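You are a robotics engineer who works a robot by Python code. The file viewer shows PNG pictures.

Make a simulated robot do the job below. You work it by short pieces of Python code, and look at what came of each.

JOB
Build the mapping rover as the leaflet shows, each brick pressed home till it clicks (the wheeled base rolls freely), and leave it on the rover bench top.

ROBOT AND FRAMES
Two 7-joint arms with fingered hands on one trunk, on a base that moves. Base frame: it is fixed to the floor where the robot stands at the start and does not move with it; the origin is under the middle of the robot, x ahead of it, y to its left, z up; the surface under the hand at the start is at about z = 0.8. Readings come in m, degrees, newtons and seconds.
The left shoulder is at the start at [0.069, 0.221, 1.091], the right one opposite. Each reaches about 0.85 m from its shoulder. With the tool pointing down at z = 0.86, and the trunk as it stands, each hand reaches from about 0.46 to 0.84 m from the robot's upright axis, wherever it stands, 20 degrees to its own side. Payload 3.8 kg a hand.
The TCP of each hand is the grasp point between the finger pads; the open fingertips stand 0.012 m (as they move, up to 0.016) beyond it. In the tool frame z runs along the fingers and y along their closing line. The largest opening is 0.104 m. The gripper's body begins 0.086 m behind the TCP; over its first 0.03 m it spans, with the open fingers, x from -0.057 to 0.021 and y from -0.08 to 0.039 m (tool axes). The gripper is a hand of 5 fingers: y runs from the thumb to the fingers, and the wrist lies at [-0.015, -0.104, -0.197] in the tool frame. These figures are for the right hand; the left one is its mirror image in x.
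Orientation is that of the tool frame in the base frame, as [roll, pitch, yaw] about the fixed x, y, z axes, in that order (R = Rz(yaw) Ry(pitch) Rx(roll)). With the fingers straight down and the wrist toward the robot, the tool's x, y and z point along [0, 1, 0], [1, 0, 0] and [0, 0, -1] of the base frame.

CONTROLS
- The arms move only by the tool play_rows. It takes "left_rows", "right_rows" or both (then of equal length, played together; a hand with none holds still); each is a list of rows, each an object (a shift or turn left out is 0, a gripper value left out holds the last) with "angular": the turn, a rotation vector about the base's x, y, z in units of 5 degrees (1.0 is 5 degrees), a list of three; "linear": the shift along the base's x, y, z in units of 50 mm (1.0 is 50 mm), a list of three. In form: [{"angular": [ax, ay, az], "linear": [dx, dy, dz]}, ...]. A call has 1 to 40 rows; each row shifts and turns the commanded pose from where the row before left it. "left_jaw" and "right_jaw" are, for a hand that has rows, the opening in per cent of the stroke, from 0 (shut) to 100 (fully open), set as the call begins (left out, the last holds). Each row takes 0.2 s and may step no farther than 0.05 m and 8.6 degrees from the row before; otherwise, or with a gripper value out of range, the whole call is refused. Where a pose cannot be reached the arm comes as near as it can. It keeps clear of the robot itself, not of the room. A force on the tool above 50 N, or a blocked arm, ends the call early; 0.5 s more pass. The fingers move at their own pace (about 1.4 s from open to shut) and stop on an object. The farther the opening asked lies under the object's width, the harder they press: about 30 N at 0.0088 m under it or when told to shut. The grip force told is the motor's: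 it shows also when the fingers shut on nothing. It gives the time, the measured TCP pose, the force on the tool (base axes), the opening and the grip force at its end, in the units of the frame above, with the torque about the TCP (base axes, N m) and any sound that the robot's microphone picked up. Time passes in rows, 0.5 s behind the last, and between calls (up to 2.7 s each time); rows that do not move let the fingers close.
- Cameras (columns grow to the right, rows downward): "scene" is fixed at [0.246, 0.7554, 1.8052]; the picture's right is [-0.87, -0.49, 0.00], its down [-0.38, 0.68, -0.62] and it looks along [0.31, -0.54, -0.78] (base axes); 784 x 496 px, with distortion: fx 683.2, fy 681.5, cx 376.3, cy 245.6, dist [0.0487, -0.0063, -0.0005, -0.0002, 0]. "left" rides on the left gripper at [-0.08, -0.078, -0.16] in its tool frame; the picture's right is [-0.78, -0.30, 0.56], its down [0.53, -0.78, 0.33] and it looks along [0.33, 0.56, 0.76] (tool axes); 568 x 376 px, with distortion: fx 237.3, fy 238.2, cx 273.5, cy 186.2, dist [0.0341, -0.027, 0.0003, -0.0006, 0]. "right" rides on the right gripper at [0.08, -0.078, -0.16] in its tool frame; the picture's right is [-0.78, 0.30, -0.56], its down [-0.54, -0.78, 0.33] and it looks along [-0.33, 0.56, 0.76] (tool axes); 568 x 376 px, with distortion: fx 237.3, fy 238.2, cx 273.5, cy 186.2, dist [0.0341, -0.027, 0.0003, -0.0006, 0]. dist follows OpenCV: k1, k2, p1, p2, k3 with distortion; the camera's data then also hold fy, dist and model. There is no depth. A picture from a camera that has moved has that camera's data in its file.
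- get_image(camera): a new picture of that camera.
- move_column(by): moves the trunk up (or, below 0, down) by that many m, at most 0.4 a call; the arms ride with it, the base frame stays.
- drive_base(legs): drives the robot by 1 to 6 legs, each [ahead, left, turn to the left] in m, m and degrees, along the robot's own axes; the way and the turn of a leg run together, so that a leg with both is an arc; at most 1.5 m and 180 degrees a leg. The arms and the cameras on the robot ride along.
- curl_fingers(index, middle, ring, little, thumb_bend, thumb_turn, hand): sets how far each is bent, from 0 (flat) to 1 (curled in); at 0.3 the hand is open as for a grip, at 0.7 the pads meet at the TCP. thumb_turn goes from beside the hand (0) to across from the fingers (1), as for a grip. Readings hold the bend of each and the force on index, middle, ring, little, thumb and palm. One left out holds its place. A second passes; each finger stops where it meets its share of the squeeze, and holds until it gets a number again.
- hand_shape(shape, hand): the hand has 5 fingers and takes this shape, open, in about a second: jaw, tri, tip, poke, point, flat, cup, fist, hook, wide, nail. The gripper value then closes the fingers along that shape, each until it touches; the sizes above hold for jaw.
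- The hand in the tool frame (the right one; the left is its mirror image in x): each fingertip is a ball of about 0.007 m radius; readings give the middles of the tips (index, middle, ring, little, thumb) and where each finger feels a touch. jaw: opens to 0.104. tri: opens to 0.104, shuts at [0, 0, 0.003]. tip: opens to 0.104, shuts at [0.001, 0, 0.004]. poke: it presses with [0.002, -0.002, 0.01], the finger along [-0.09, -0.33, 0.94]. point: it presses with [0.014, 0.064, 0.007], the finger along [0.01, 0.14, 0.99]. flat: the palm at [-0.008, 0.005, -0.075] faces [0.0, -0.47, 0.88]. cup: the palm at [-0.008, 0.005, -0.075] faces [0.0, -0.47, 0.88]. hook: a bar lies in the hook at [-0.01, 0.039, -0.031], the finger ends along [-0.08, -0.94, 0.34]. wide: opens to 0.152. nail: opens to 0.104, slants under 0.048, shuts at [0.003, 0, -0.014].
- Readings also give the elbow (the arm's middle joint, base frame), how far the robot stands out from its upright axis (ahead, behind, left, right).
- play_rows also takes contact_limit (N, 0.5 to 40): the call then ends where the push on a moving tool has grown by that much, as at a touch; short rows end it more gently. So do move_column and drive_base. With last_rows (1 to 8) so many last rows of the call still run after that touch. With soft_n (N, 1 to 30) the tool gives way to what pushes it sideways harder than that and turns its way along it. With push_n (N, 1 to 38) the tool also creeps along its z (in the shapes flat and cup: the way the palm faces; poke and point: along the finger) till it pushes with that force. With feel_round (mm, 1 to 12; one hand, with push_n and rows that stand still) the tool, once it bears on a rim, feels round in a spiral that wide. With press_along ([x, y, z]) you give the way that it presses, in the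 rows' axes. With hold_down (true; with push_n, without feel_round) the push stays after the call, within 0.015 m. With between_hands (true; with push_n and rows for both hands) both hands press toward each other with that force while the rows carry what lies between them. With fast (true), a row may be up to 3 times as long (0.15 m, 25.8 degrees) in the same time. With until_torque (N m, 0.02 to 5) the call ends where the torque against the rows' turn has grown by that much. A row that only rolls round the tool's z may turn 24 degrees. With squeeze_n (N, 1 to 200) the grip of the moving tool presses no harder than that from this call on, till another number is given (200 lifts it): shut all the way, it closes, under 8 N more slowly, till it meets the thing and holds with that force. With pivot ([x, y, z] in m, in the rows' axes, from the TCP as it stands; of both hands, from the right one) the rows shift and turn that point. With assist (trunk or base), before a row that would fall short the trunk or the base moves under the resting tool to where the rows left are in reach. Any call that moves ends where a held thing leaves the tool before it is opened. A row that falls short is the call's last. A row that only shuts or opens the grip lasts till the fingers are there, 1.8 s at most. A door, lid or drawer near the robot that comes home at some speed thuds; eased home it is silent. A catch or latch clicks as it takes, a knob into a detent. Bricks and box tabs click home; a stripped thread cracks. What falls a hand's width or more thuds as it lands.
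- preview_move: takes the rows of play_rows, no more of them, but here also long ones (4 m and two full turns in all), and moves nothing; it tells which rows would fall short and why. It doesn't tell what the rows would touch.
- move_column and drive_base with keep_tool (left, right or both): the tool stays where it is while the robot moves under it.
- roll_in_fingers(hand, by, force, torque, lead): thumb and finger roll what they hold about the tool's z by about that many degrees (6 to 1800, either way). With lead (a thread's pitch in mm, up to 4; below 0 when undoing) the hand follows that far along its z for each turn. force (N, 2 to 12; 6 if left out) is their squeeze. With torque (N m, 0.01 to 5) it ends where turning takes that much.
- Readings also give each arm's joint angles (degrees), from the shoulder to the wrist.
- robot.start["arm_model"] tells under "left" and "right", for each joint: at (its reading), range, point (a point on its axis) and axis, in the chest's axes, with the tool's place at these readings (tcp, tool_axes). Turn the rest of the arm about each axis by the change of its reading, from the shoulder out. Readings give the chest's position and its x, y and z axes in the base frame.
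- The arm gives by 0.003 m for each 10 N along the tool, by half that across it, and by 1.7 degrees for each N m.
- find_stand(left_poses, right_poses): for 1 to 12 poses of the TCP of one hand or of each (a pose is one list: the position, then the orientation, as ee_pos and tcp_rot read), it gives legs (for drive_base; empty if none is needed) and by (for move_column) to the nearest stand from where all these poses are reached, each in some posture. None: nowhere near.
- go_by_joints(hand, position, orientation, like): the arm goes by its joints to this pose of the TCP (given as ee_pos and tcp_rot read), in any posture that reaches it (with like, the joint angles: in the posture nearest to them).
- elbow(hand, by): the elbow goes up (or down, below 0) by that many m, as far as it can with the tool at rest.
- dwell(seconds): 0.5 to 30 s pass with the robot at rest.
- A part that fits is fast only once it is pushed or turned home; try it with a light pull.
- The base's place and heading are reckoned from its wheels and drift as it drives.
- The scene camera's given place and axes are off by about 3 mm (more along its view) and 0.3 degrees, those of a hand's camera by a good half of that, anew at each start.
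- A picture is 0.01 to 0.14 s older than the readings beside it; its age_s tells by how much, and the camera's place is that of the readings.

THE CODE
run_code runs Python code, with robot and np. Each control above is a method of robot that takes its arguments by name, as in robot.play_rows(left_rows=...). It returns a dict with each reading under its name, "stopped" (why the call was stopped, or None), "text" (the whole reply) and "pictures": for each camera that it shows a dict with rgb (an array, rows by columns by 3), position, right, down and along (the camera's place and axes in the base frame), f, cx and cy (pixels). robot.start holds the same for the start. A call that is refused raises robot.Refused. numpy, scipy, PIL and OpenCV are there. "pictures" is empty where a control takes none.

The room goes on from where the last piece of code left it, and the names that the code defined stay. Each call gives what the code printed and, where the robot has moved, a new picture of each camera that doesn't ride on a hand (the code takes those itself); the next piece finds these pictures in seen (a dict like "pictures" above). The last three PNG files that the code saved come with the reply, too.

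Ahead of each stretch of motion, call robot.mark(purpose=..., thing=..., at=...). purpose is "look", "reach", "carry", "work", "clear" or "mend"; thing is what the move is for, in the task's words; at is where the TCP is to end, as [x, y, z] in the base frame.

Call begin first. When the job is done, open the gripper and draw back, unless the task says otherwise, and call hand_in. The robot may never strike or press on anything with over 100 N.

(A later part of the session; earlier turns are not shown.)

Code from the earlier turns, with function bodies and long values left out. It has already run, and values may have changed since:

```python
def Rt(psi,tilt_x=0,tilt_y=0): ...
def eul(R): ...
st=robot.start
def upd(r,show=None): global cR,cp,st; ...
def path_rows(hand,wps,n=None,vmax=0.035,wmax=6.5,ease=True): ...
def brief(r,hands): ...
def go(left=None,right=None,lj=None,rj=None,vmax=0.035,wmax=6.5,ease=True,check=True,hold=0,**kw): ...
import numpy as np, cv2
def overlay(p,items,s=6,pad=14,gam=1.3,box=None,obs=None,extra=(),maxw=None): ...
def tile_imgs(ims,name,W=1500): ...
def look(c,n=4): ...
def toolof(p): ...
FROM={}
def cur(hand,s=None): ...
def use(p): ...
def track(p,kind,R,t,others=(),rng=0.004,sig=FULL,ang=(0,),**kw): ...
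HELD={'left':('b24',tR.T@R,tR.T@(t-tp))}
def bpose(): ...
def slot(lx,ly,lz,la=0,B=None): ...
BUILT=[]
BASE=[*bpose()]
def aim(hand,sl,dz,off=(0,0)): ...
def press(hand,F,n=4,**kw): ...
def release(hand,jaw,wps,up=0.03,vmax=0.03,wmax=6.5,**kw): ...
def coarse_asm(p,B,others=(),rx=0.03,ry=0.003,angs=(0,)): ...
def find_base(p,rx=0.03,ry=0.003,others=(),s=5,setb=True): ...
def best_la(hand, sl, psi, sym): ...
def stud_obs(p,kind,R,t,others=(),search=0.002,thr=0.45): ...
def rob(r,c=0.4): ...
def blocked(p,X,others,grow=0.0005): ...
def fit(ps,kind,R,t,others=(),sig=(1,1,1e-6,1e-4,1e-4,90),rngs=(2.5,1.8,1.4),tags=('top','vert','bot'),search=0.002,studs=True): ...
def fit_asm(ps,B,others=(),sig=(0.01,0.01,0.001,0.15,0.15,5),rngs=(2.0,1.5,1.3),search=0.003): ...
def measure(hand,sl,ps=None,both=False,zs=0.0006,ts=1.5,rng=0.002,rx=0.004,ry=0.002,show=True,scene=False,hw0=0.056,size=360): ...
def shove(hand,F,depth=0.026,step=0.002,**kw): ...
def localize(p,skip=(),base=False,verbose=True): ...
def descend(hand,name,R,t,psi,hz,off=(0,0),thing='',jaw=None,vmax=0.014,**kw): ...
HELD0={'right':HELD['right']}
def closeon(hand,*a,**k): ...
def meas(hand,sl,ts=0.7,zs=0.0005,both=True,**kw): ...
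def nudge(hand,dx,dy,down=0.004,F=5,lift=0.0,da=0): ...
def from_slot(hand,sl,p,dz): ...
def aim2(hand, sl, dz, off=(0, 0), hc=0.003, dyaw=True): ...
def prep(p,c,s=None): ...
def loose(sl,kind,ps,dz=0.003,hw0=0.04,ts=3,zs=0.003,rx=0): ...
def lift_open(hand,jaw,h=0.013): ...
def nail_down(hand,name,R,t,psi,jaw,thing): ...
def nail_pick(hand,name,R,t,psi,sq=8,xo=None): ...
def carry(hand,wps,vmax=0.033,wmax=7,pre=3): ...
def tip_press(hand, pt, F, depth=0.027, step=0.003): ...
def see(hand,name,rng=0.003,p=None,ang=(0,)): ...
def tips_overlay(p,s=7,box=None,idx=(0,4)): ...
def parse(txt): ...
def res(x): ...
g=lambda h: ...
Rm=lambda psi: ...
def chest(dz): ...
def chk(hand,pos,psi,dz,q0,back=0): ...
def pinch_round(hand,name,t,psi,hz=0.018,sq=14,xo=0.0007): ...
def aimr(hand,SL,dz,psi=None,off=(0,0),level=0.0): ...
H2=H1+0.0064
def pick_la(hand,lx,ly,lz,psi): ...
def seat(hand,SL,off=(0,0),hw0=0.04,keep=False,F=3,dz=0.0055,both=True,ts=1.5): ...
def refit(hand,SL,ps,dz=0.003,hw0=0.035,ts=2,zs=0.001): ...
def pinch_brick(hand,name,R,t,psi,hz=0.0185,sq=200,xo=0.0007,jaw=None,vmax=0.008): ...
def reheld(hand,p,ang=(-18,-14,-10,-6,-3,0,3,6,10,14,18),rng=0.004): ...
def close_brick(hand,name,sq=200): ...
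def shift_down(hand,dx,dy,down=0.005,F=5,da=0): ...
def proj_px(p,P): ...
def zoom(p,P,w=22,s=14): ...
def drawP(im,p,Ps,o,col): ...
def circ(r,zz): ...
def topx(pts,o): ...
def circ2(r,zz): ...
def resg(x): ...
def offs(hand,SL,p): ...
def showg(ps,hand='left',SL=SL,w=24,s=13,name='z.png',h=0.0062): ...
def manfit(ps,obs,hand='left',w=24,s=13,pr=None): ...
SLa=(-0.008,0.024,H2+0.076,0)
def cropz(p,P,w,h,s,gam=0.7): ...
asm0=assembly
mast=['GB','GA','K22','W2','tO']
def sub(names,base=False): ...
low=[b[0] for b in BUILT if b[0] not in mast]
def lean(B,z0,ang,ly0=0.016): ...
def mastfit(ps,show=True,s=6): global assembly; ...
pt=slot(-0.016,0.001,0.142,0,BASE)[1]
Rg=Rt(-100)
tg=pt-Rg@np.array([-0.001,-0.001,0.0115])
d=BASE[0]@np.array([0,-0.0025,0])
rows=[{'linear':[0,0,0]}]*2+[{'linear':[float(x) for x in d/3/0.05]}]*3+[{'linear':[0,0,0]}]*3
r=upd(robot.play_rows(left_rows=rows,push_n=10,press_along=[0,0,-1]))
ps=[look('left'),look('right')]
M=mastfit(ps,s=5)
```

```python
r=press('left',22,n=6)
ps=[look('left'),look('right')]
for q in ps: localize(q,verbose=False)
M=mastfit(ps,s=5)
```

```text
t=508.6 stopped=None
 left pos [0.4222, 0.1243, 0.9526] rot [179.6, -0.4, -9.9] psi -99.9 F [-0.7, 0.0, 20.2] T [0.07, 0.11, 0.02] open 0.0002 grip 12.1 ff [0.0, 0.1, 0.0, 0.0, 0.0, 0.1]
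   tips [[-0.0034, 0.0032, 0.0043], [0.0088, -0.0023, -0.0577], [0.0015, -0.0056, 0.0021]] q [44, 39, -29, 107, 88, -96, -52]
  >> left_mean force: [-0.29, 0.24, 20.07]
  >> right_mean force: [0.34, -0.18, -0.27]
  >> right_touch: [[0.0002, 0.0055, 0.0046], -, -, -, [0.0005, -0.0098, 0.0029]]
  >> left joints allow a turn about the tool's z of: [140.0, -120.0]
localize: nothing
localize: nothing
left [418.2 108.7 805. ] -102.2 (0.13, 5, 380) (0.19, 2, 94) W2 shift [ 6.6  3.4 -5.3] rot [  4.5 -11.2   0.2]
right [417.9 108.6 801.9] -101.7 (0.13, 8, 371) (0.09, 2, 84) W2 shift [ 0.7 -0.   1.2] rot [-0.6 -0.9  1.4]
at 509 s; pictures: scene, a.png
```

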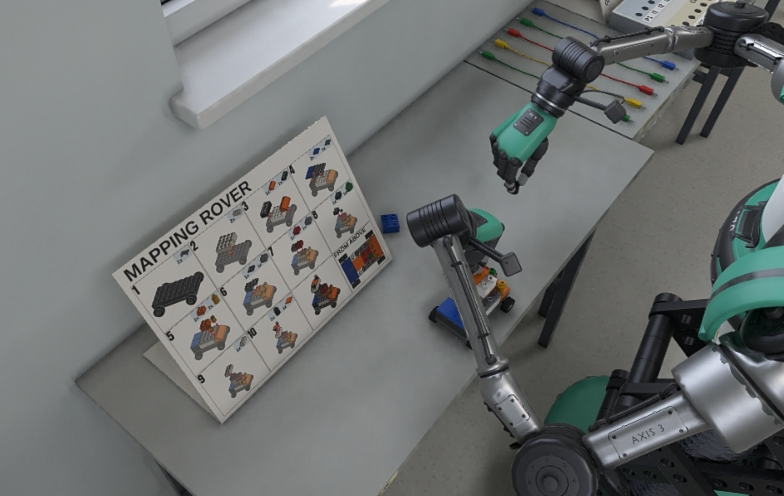

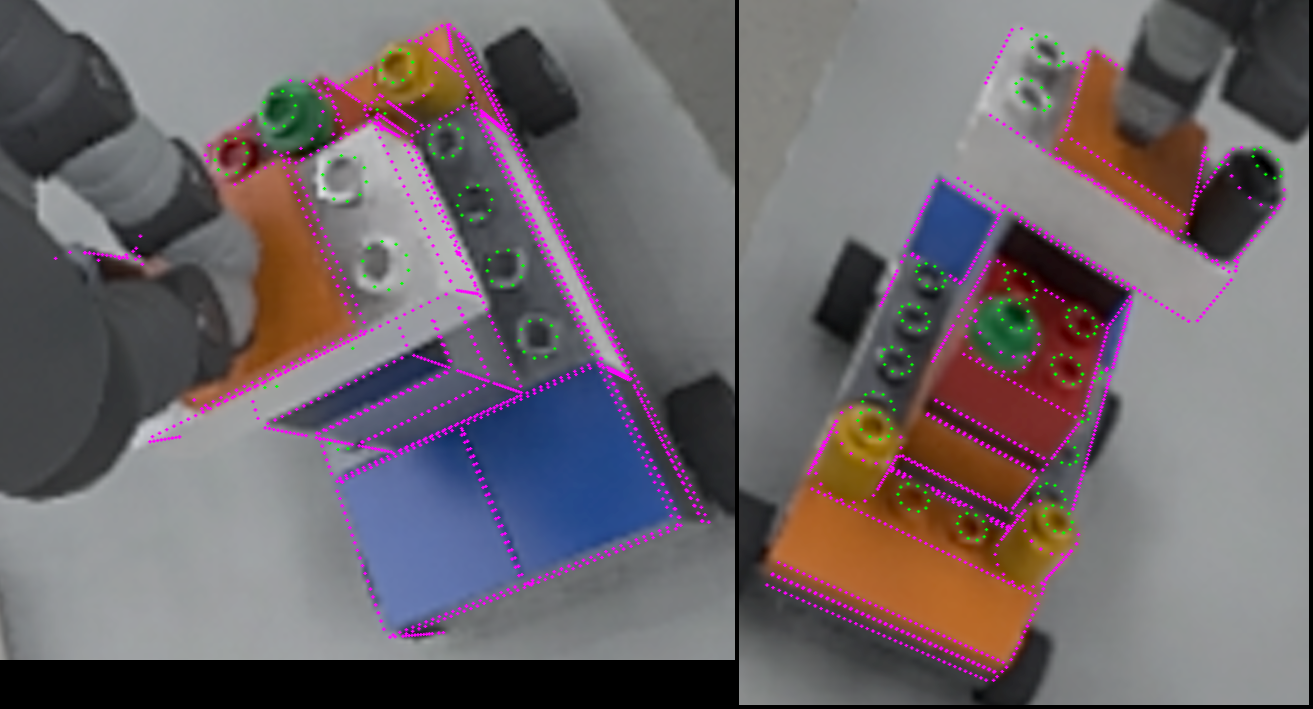

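```python
robot.mark(purpose='clear',thing='orange tile on the mast',at=[0.485,0.29,0.955])
r=press('left',1.5,n=5)
p=look('right'); localize(p,verbose=False); Pt,Rl=toolof(p); k,Rh,th=HELD['right']
o=track(p,k,Rl@Rh,Pt+Rl@th,rng=0.002,sig=(0.002,0.002,0.0005,4,4,0.01))
print(np.round(Rl.T@(o[1]-Pt)*1000,1),np.round(eul(o[0]),1),o[-1])
HELD['right']=(k,Rl.T@o[0],Rl.T@(o[1]-Pt)); HELD0['right']=HELD['right']; use(p)
im=overlay(p,[(k,o[0],o[1])],s=10,pad=10)
find_base(p,0.003,0.002)
SL=(-0.008,-0.024,H2+0.076,0)
posR,RR=aimr('right',SL,0.016,psi=77)
c0,R0=cur('left')
pre=[[0,0,0.002],[0,0,0.005],[0,0,0.008]]
FROM['left']=(st['t'],(c0+np.sum(pre,0),R0))
lr=[{'linear':[v/0.05 for v in d]} for d in pre]+path_rows('left',[(c0+[0.001,0.012,0.03],R0),(np.array([0.45,0.22,0.975]),Rt(-95)),(np.array([0.475,0.295,0.955]),Rt(-92))],12,0.035,6.5)
FROM['left']=(st['t'],(c0,R0))
nd=6
rr=[{'linear':[0,0,0]}]*nd+path_rows('right',[(np.array([0.415,0.03,0.973]),Rt(73)),(posR,RR)],11,0.035,6.5)
lr+=[{'linear':[0,0,0]}]*(len(rr)-len(lr))
print(len(rr),len(lr),max(np.linalg.norm(x.get('linear',[0,0,0])) for x in lr+rr),posR)
pv=robot.preview_move(left_rows=lr,right_rows=rr); print(pv['text'][:100])
tile_imgs([im],'o.png')
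```

```text
t=509.9 stopped=None
 left pos [0.4223, 0.1246, 0.9529] rot [179.9, -0.1, -9.9] psi -99.9 F [-0.6, -0.1, -0.6] T [-0.02, -0.02, 0.03] open 0.0002 grip 12.0 ff [0.0, 0.0, 0.1, 0.1, 0.0, 0.1]
   tips [[-0.0034, 0.0032, 0.0043], [0.0088, -0.0023, -0.0577], [0.0015, -0.0056, 0.0021]] q [44, 39, -29, 107, 88, -97, -51]
  >> left_mean force: [-0.49, 0.24, 5.54]
  >> right_mean force: [0.11, -0.08, -0.28]
  >> right_touch: [[0.0015, 0.0063, 0.0038], -, -, -, [-0.0001, -0.0097, 0.0027]]
  >> left joints allow a turn about the tool's z of: [140.0, -120.0]
localize: nothing
[ 0.  -2.7 19.7] [ 1.   2.8 67.3] (0.06, [0], [15])
right base [417.4 108.7 803.4] [  -0.07   -0.14 -101.76] (0.12, 11, 499) moved [ 2.  -1.8  1. ]
17 17 0.42012704006754986 [0.39648096 0.12440329 0.9726842 ]
every row is in reach
left fingertips at the last pose, as now bent (base frame): [[0.472, 0.293, 0.
at 510 s; pictures: scene, o.png
```

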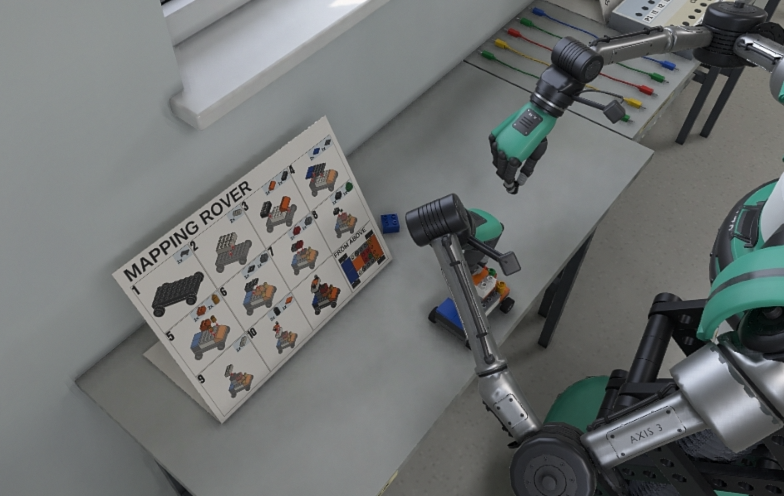

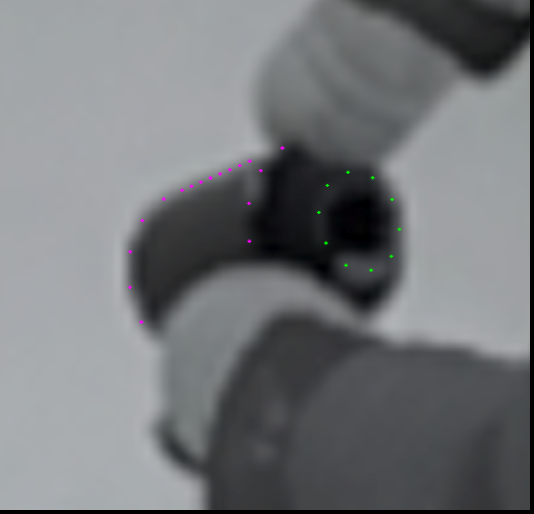

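```python
robot.mark(purpose='carry',thing='second black round brick (left hand draws back)',at=[float(x) for x in posR])
r=upd(robot.play_rows(left_rows=lr,right_rows=rr)); brief(r,['left','right'])
ps=[look('right'),look('left')]
for q in ps: localize(q,verbose=False)
find_base(ps[0],0.004,0.002)
M=mastfit(ps,show=False)
ps,e,ea=meas('right',SL,ts=3,zs=0.0008,rng=0.001,rx=0.001,hw0=0.04)
```

```text
t=513.8 stopped=None
 left pos [0.4734, 0.296, 0.9547] rot [-179.8, 0.1, -2.2] psi -92.2 F [1.3, 0.8, -0.5] T [0.03, -0.02, 0.03] open 0.0002 grip 11.3 ff [0.1, 0.0, 0.0, 0.1, 0.1, 0.1]
   tips [[-0.0034, 0.0032, 0.0043], [0.0088, -0.0023, -0.0577], [0.0006, -0.0048, 0.0022]] q [44, 50, -19, 88, 93, -102, -69]
 right pos [0.3982, 0.1248, 0.9738] rot [180.0, -0.2, 166.9] psi 76.9 F [0.8, -0.1, 1.1] T [0.04, -0.02, 0.0] open 0.0104 grip 9.7 ff [8.4, 0.0, 0.0, 0.1, 8.6, 0.1]
   tips [[0.0022, 0.0099, 0.0046], [-0.008, -0.0016, -0.0596], [0.0012, -0.0152, 0.003]] q [77, 19, -72, 105, 72, -68, 5]
  >> right_touch: [[0.001, 0.0064, 0.0044], -, -, -, [-0.0006, -0.0101, 0.0032]]
  >> left joints allow a turn about the tool's z of: [110.0, -220.0]
  >> right joints allow a turn about the tool's z of: [170.0, -130.0]
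localize: nothing
localize: nothing
right base [416.4 108.1 803.4] [  -0.21   -0.21 -101.97] (0.1, 8, 655) moved [ 0.8 -0.8  0. ]
right [416.2 107.9 803.5] -101.9 (0.1, 6, 554) (0.06, 1, 54) W2 shift [ 1.5 -0.9  2.3] rot [-0.5 -1.3 -0.1]
left [418.  109.9 803.9] -101.4 (0.1, 3, 424) (0.07, 3, 133) W2 shift [-0.5  0.2 -0.2] rot [-0.   0.7 -0.2]
localize: nothing
localize: nothing
held in tool [-0.06 -3.05 20.01] obs [(0, 15), (0, 16)] | base [[416.3, 108.1, 803.4], [418.2, 108.9, 802.5]] [  -0.31   -0.21 -101.93]
OFF (rover axes, mm) [-0.12  1.17 17.38] deg [-0.33 -1.12  0.  ] sd [0.36 0.23 0.31 1.26 1.92 0.09]
at 514 s; pictures: scene, a.png
```

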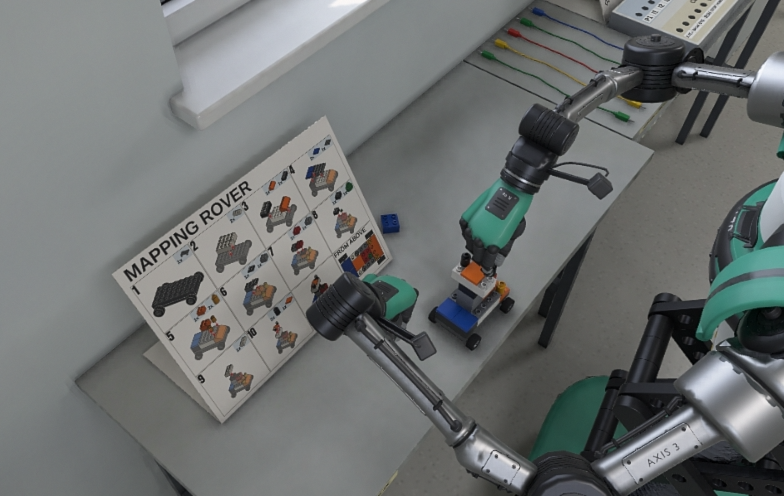

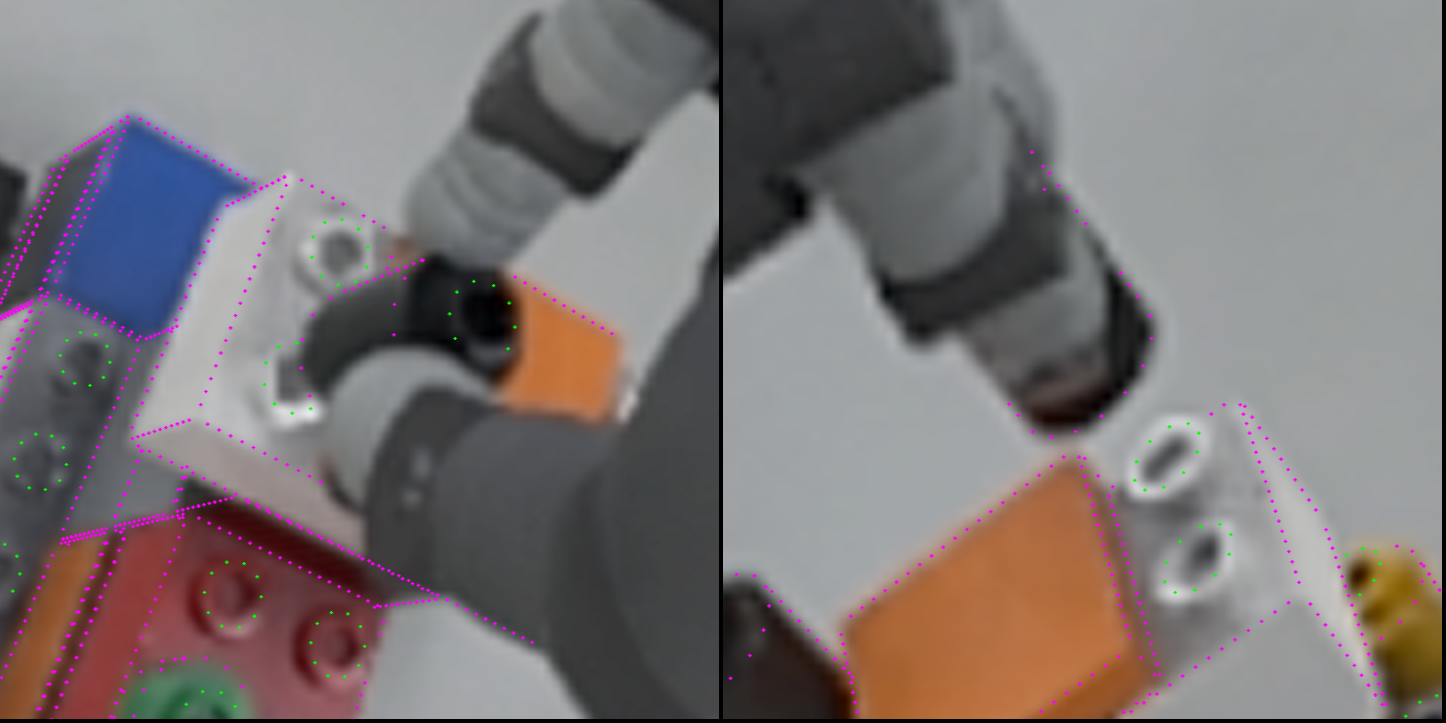

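```python
use(ps[0])
pos,Rr=aimr('right',SL,0.0092,off=(0,0.0),level=0.0)
r=go(right=[(pos,Rr)],vmax=0.003,wmax=2)
ps,e,ea=meas('right',SL,ts=3,zs=0.0008,rng=0,rx=0.001,hw0=0.04)
```

```text
t=515.3 stopped=None
 right pos [0.3953, 0.1261, 0.9626] rot [180.0, -0.2, 166.9] psi 76.9 F [-0.4, -0.2, 0.1] T [-0.02, -0.03, -0.01] open 0.0113 grip 10.4 ff [8.6, 0.0, 0.1, 0.1, 9.0, 0.0]
   tips [[0.0013, 0.0092, 0.0039], [-0.008, -0.0016, -0.0596], [0.0002, -0.0163, 0.003]] q [76, 20, -73, 106, 71, -67, 5]
  >> right_touch: [[0.0005, 0.0052, 0.0037], -, -, -, [0.0002, -0.0097, 0.0039]]
  >> right joints allow a turn about the tool's z of: [170.0, -140.0]
localize: nothing
localize: nothing
held in tool [-0.47 -3.57 19.73] obs [(0, 17), (0, 15)] | base [[416.5, 108.8, 803.3], [418.2, 109.1, 802.5]] [  -0.3    -0.12 -101.89]
OFF (rover axes, mm) [ 0.23 -0.56  7.21] deg [-1.   -1.19  0.  ] sd [0.35 0.24 0.31 1.26 1.89 0.09]
at 515 s; pictures: scene, a.png
```

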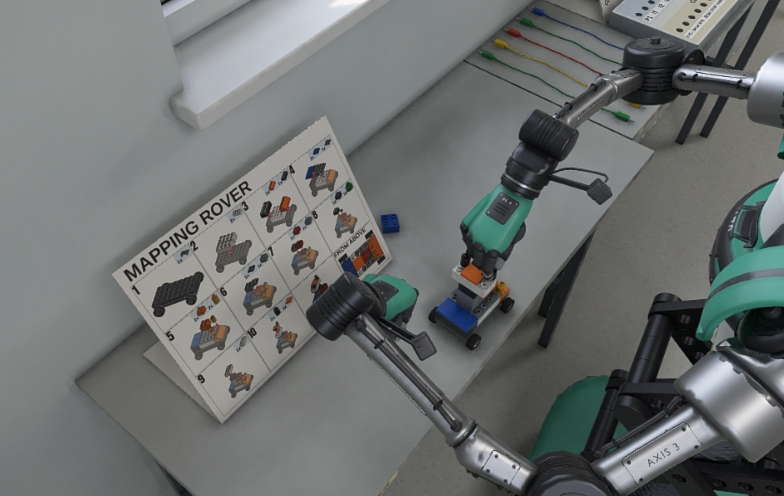

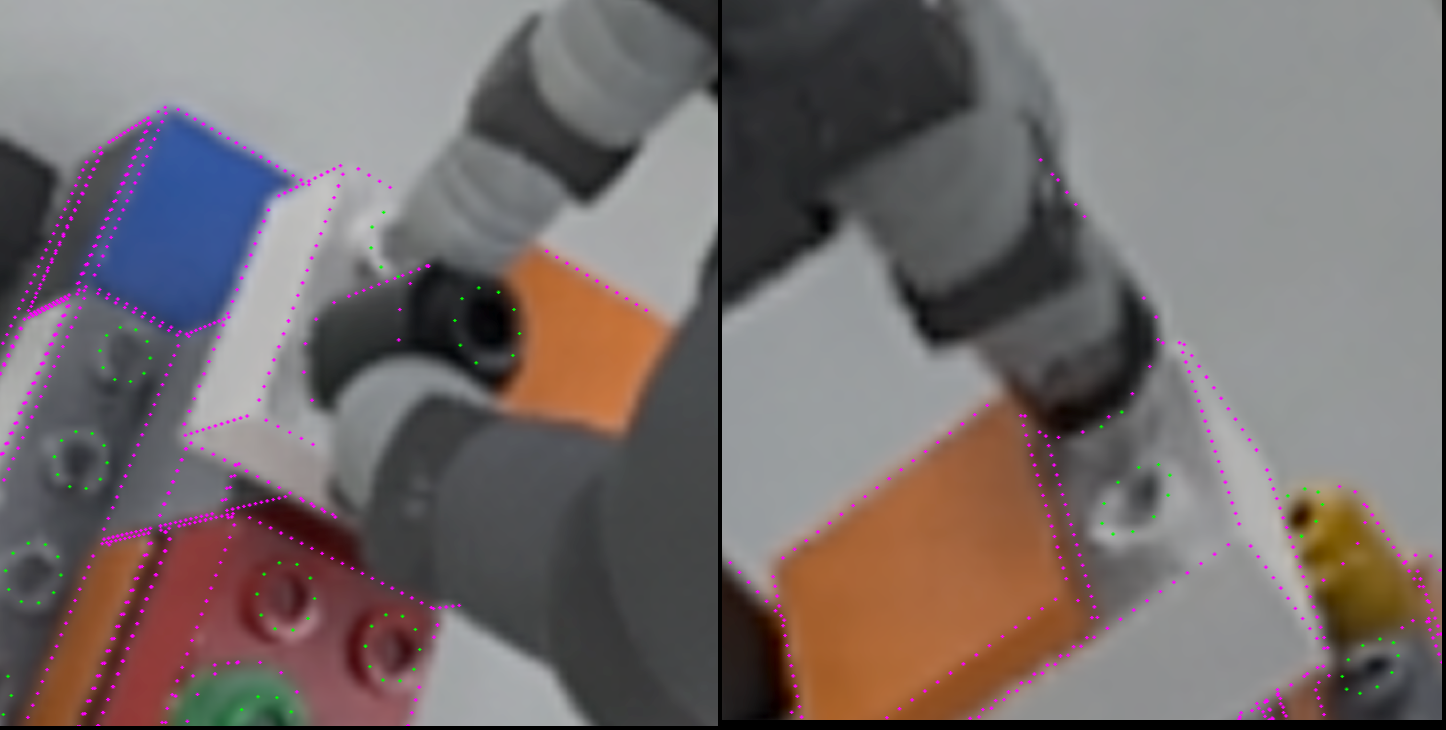

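```python
r=shift_down('right',-0.0001,0.0003,down=0.006,F=2.2)
ps,e,ea=meas('right',SL,ts=3,zs=0.0008,rng=0,rx=0.002,hw0=0.04)
```

```text
t=517.4 stopped=stopped in row 8 (right hand): the force on the tool changed by as much as was asked; the commanded pose now lies on the row's line, as far along as the tool got
 right pos [0.3951, 0.1256, 0.961] rot [180.0, -0.2, 166.9] psi 76.9 F [1.2, 0.5, 0.4] T [0.0, -0.02, -0.01] open 0.0112 grip 9.9 ff [9.1, 0.0, 0.1, 0.0, 9.0, 0.0]
   tips [[0.0013, 0.0092, 0.0039], [-0.008, -0.0016, -0.0596], [0.0011, -0.015, 0.0033]] q [75, 20, -74, 106, 70, -67, 5]
  >> right_touch: [[0.0009, 0.0045, 0.0042], -, -, -, [0.0008, -0.0102, 0.0034]]
  >> right joints allow a turn about the tool's z of: [170.0, -140.0]
  >> stopped in row 8 (right hand): the force on the tool changed by as much as was asked; the commanded pose now lies on the row's line, as far along as the tool got
localize: nothing
localize: nothing
held in tool [-0.15 -3.11 19.72] obs [(0, 17), (0, 17)] | base [[416.4, 109.8, 803.0], [418.2, 109.1, 802.6]] [  -0.27   -0.16 -101.88]
OFF (rover axes, mm) [-0.61 -1.19  4.14] deg [ 0.5  -2.07  0.  ] sd [0.36 0.22 0.31 1.2  1.9  0.09]
at 518 s; pictures: scene, a.png
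```

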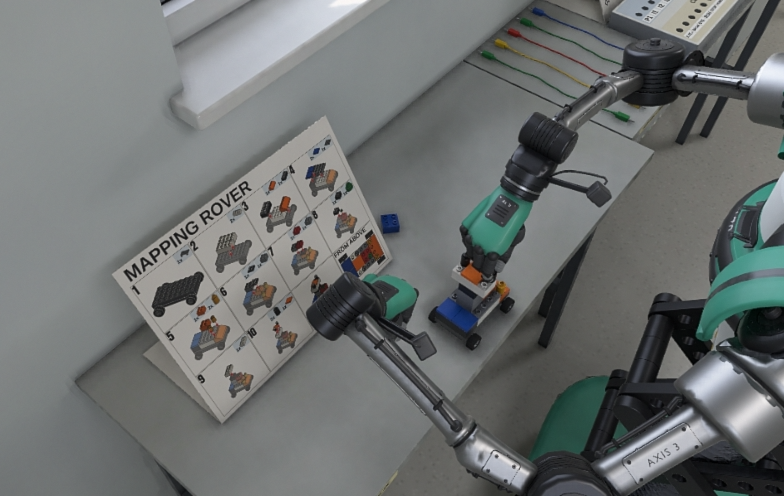

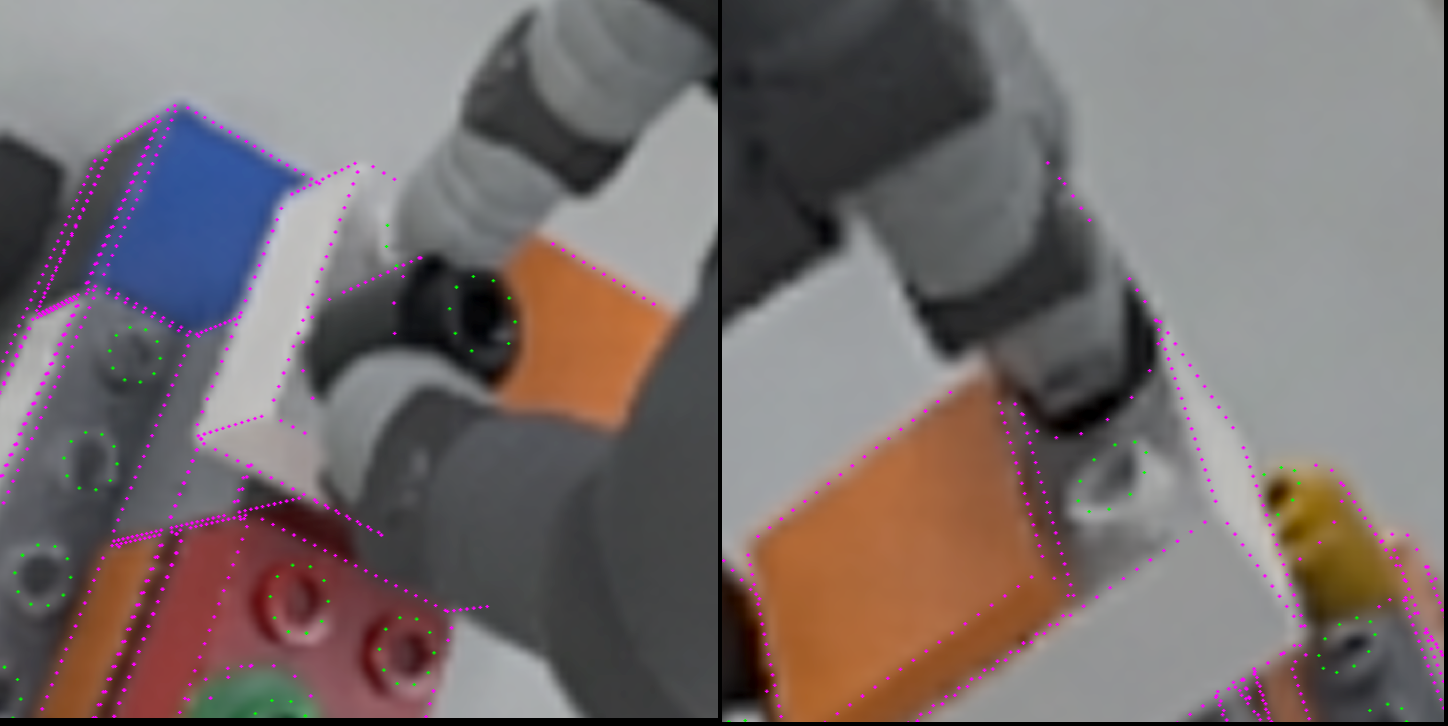

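```python
r=shift_down('right',0.0004,0.0012,down=0.004,F=2.5)
ps,e,ea=meas('right',SL,ts=3,zs=0.0008,rng=0,rx=0.002,hw0=0.04)
```

```text
t=519.2 stopped=stopped in row 5 (right hand): the force on the tool changed by as much as was asked; the commanded pose now lies on the row's line, as far along as the tool got
 right pos [0.3968, 0.1233, 0.9599] rot [180.0, -0.2, 166.9] psi 76.9 F [-0.4, 0.4, 2.3] T [-0.01, 0.01, 0.0] open 0.0112 grip 10.1 ff [9.2, 0.0, 0.1, 0.0, 9.3, 0.0]
   tips [[0.0013, 0.0092, 0.0039], [-0.008, -0.0016, -0.0596], [0.0023, -0.0146, 0.003]] q [75, 20, -73, 106, 71, -67, 4]
  >> right_touch: [[0.0012, 0.0055, 0.0043], -, -, -, [0.0011, -0.0099, 0.003]]
  >> right joints allow a turn about the tool's z of: [170.0, -140.0]
  >> stopped in row 5 (right hand): the force on the tool changed by as much as was asked; the commanded pose now lies on the row's line, as far along as the tool got
localize: nothing
localize: nothing
held in tool [ 0.77 -3.48 19.59] obs [(0, 17), (0, 20)] | base [[415.8, 106.4, 803.8], [417.8, 106.9, 802.5]] [  -0.31   -0.22 -102.09]
OFF (rover axes, mm) [-0.64  0.24  3.88] deg [-1.69 -1.54  0.  ] sd [0.35 0.23 0.34 1.17 1.82 0.09]
at 519 s; pictures: scene, a.png
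```

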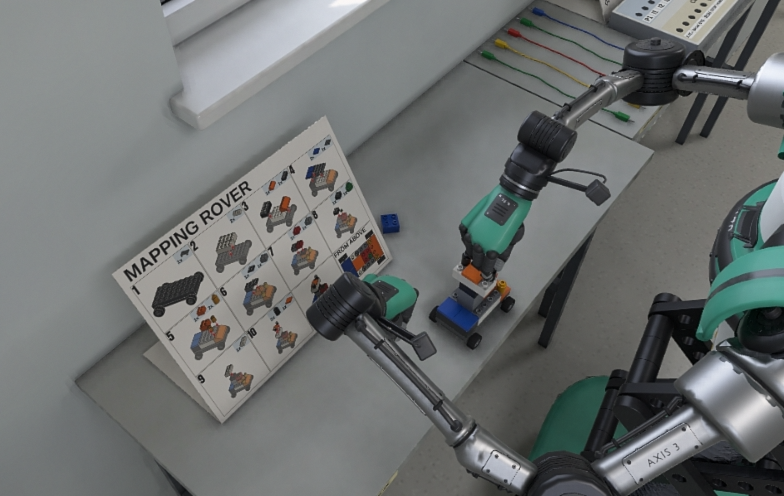

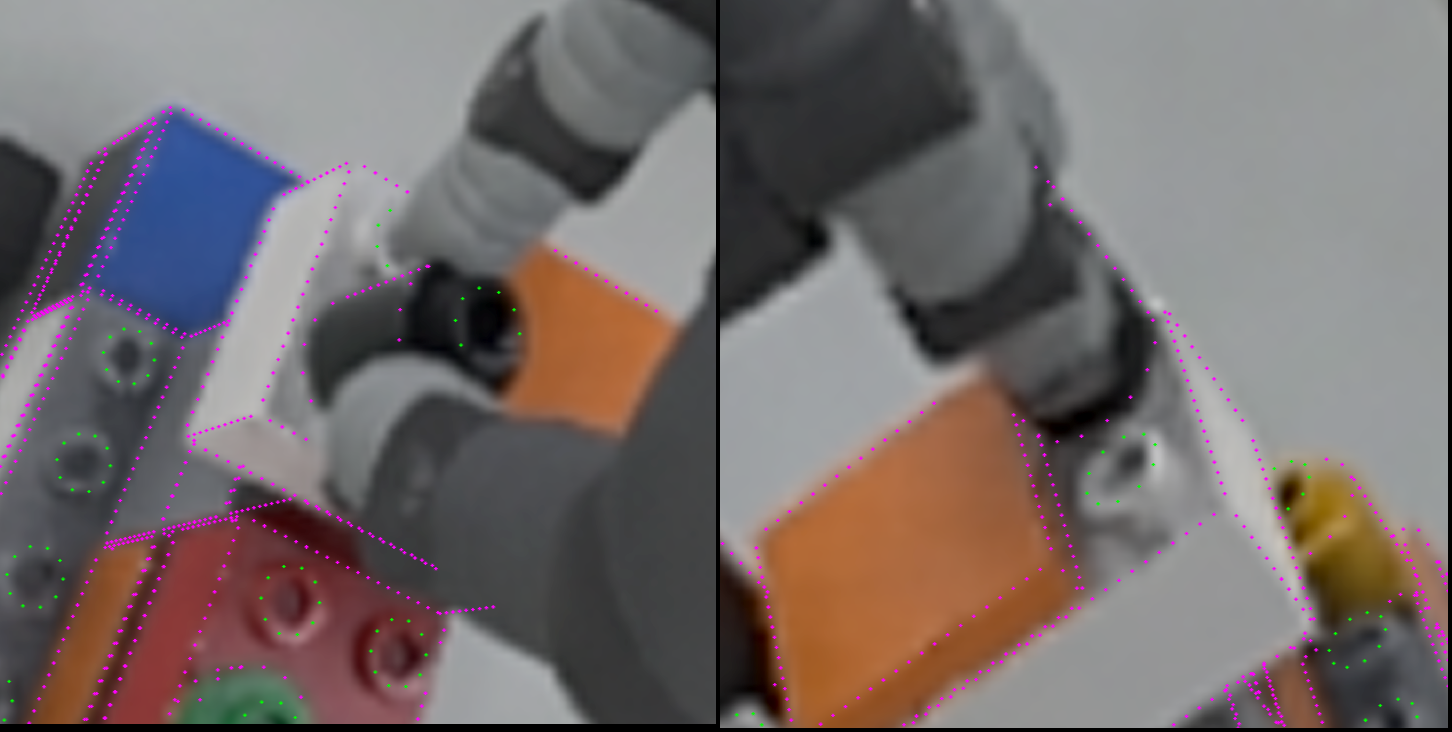

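```python
robot.mark(purpose='work',thing='second black round brick',at=[0.3968,0.1233,0.956])
r=press('right',4.5,n=5)
ps,e,ea=meas('right',SL,ts=3,zs=0.001,rng=0,rx=0.002,hw0=0.04)
```

```text
t=520.3 stopped=None
 right pos [0.3967, 0.1231, 0.9594] rot [179.9, -0.2, 166.9] psi 76.9 F [-0.9, 0.5, 4.2] T [-0.02, 0.02, -0.03] open 0.0112 grip 9.7 ff [9.5, 0.0, 0.0, 0.0, 9.7, 0.0]
   tips [[0.0013, 0.0092, 0.0039], [-0.008, -0.0016, -0.0596], [0.0023, -0.0146, 0.003]] q [75, 20, -73, 106, 71, -67, 4]
  >> left_mean force: [0.28, -0.14, 0.11]
  >> right_mean force: [-0.78, 0.46, 3.76]
  >> right_touch: [[0.0005, 0.0049, 0.0039], -, -, -, [0.001, -0.0099, 0.003]]
  >> right joints allow a turn about the tool's z of: [170.0, -140.0]
localize: nothing
localize: nothing
held in tool [ 0.47 -3.57 19.43] obs [(0, 17), (0, 20)] | base [[415.7, 106.9, 804.4], [417.7, 106.9, 802.6]] [  -0.32   -0.18 -102.05]
OFF (rover axes, mm) [-0.68  0.42  3.72] deg [-0.58 -1.74 -0.  ] sd [0.35 0.23 0.34 1.2  1.88 0.09]
at 520 s; pictures: scene, a.png
```

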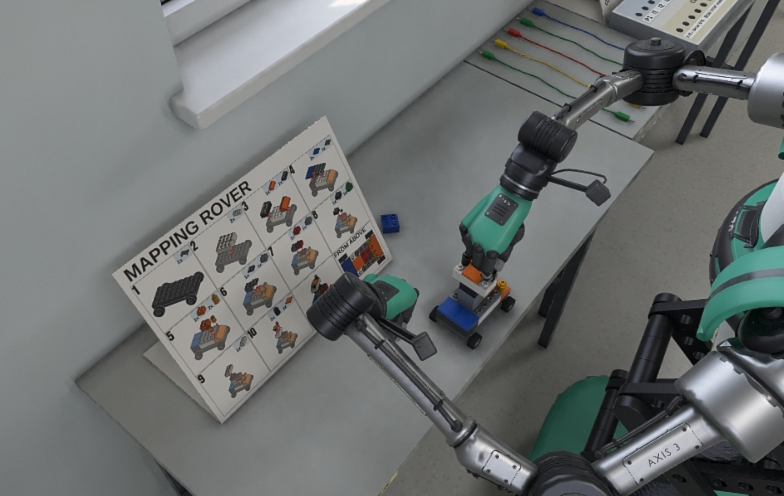

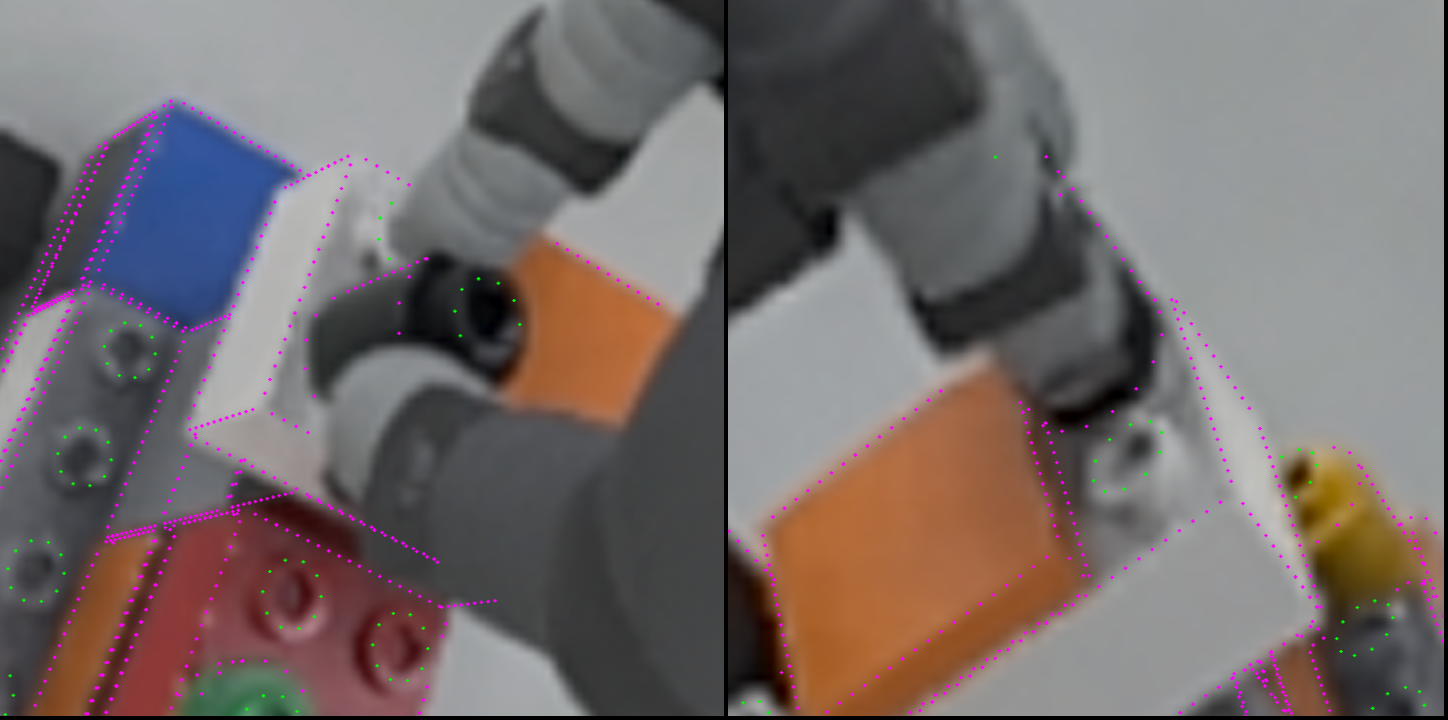

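```python
d=BASE[0]@np.array([0.0007,-0.0003,0]); d[2]=0
rows=[{'linear':[0,0,0.0015/0.05]},{'linear':[0,0,0.0015/0.05]},{'linear':[0,0,0]},{'linear':[float(x) for x in d/0.05]}]
r=upd(robot.play_rows(right_rows=rows)); brief(r,['right'])
ps,e,ea=meas('right',SL,ts=3,zs=0.0008,rng=0,rx=0.002,hw0=0.04)
```

```text
t=521.2 stopped=None
 right pos [0.3974, 0.1238, 0.9599] rot [180.0, -0.2, 166.9] psi 76.9 F [-0.2, -0.7, 0.6] T [0.02, 0.0, 0.0] open 0.0112 grip 10.1 ff [8.8, 0.0, 0.0, 0.0, 8.9, 0.0]
   tips [[0.0013, 0.0092, 0.0039], [-0.008, -0.0016, -0.0596], [0.0023, -0.0146, 0.003]] q [75, 20, -73, 106, 71, -67, 4]
  >> right_touch: [[0.0001, 0.0041, 0.0043], -, -, -, [0.0014, -0.0096, 0.0019]]
  >> right joints allow a turn about the tool's z of: [170.0, -140.0]
localize: nothing
localize: nothing
held in tool [ 1.05 -3.48 19.38] obs [(0, 17), (0, 17)] | base [[416.6, 105.2, 803.4], [417.7, 106.5, 802.4]] [  -0.22   -0.2  -101.87]
OFF (rover axes, mm) [-0.43  0.68  4.55] deg [-2.45 -1.68 -0.  ] sd [0.36 0.24 0.38 1.26 1.86 0.09]
at 521 s; pictures: scene, a.png
```

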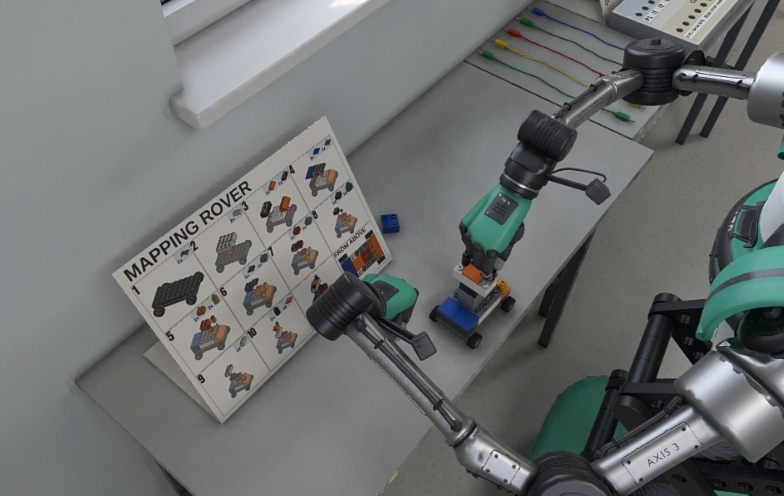

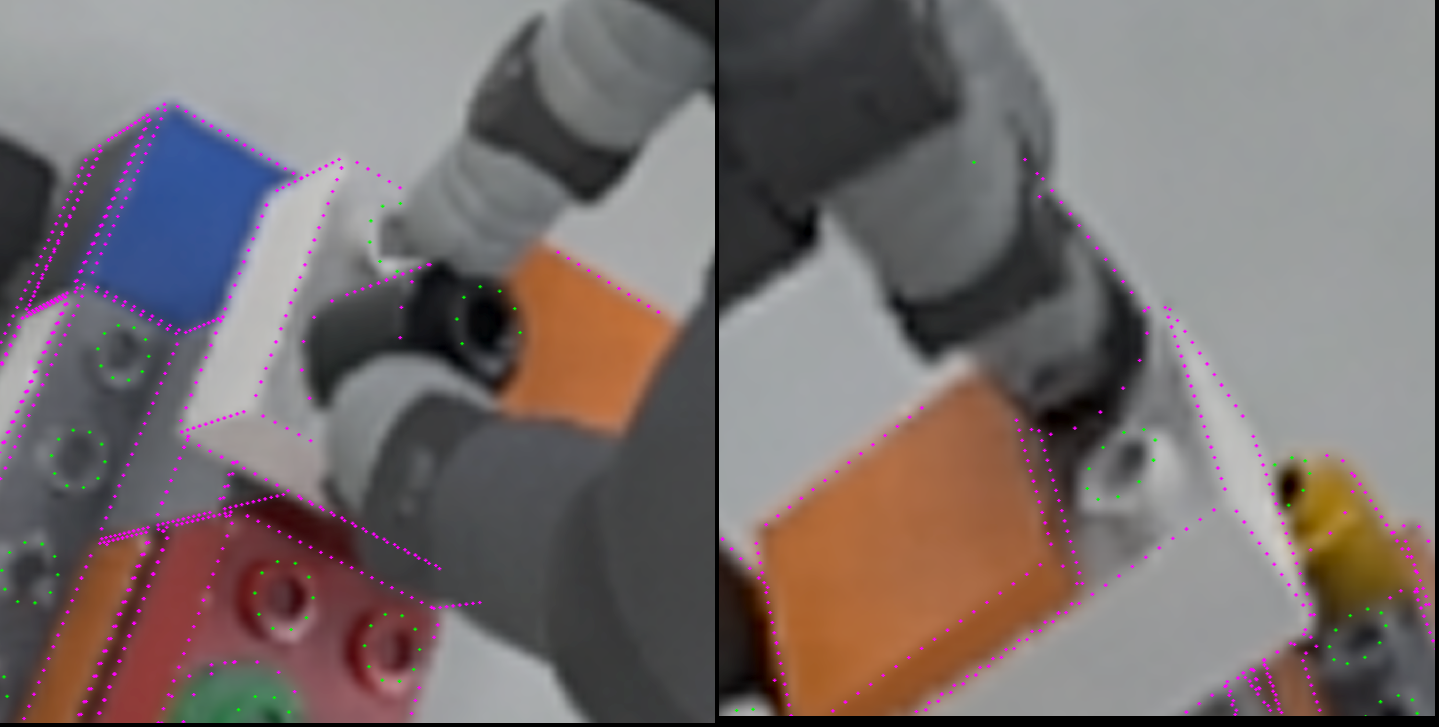

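```python
r=shift_down('right',0.0005,-0.0005,down=0.004,F=3)
ps,e,ea=meas('right',SL,ts=3,zs=0.0008,rng=0,rx=0.002,hw0=0.04)
```

```text
t=523.1 stopped=stopped in row 6 (right hand): the force on the tool changed by as much as was asked; the commanded pose now lies on the row's line, as far along as the tool got
 right pos [0.398, 0.123, 0.9584] rot [179.9, -0.2, 166.9] psi 76.9 F [-0.2, -0.3, 1.5] T [-0.01, 0.03, -0.01] open 0.0112 grip 9.6 ff [9.1, 0.1, 0.0, 0.0, 9.0, 0.0]
   tips [[0.0013, 0.0092, 0.0039], [-0.008, -0.0016, -0.0596], [0.0023, -0.0146, 0.003]] q [75, 20, -73, 106, 70, -67, 4]
  >> right_touch: [[0.002, 0.0049, 0.0048], -, -, -, [0.0007, -0.0097, 0.0031]]
  >> right joints allow a turn about the tool's z of: [170.0, -140.0]
  >> stopped in row 6 (right hand): the force on the tool changed by as much as was asked; the commanded pose now lies on the row's line, as far along as the tool got
localize: nothing
localize: nothing
held in tool [ 0.63 -3.2  19.44] obs [(0, 15), (0, 19)] | base [[417.3, 107.7, 803.1], [418.1, 108.2, 802.4]] [  -0.26   -0.12 -102.05]
OFF (rover axes, mm) [0.53 0.23 2.87] deg [-1.3  -1.54 -0.  ] sd [0.35 0.24 0.32 1.23 1.88 0.1 ]
at 523 s; pictures: scene, a.png
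```

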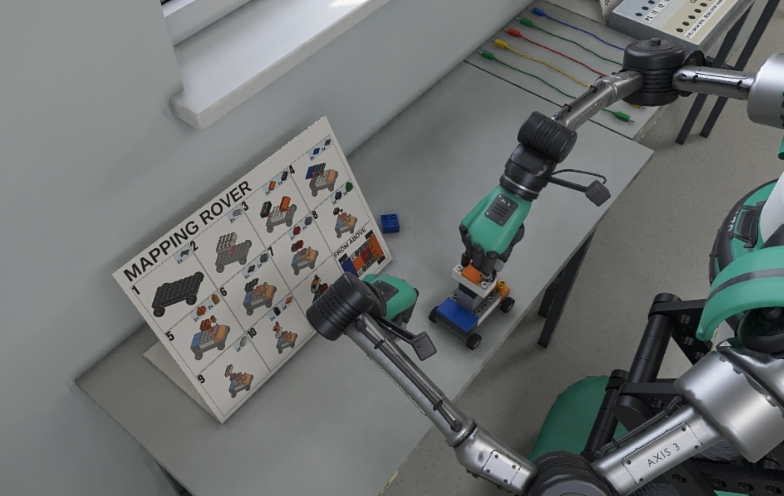

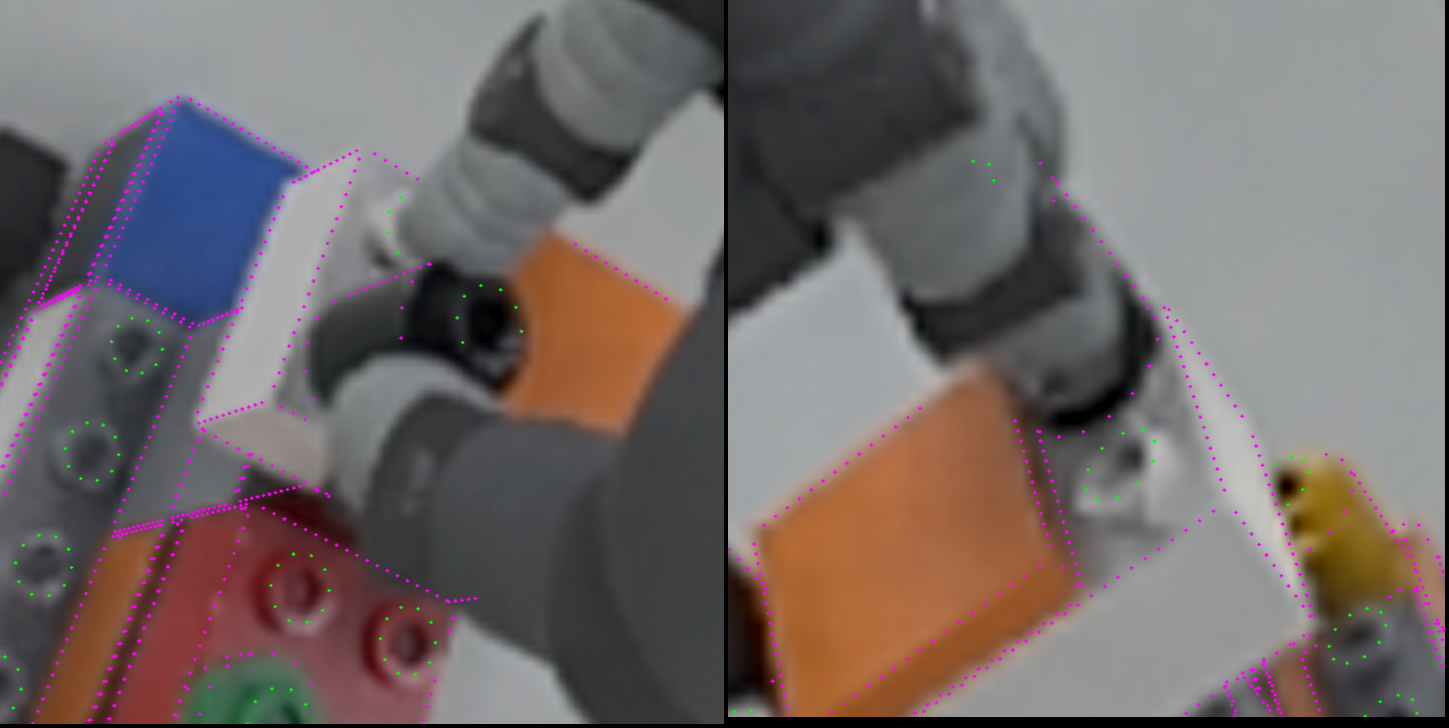

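```python
r=press('right',6.5,n=7)
ps,e,ea=meas('right',SL,ts=3,zs=0.002,rng=0,rx=0.002,hw0=0.04)
```

```text
t=524.8 stopped=None
 right pos [0.3975, 0.1238, 0.9551] rot [179.7, 0.0, 166.7] psi 76.7 F [0.4, 0.5, 5.6] T [-0.01, 0.0, 0.0] open 0.0113 grip 9.6 ff [9.9, 0.0, 0.0, 0.1, 9.8, 0.0]
   tips [[0.0013, 0.0092, 0.0039], [-0.008, -0.0016, -0.0596], [0.0023, -0.0146, 0.003]] q [74, 20, -74, 106, 70, -66, 4]
  >> left_mean force: [-0.04, 0.03, -0.16]
  >> right_mean force: [-0.3, 0.05, 3.64]
  >> right_touch: [[0.001, 0.0046, 0.0034], -, -, -, [0.0007, -0.0097, 0.0035]]
  >> right joints allow a turn about the tool's z of: [170.0, -140.0]
  >> heard: click
localize: nothing
localize: nothing
held in tool [ 0.18 -2.95 18.86] obs [(0, 15), (0, 16)] | base [[416.8, 108.3, 802.7], [418.2, 108.6, 802.3]] [  -0.31    0.   -102.01]
OFF (rover axes, mm) [0.53 0.17 0.  ] deg [ 0.01 -0.86  0.  ] sd [0.37 0.25 0.45 1.3  1.98 0.09]
at 525 s; pictures: scene, a.png
```

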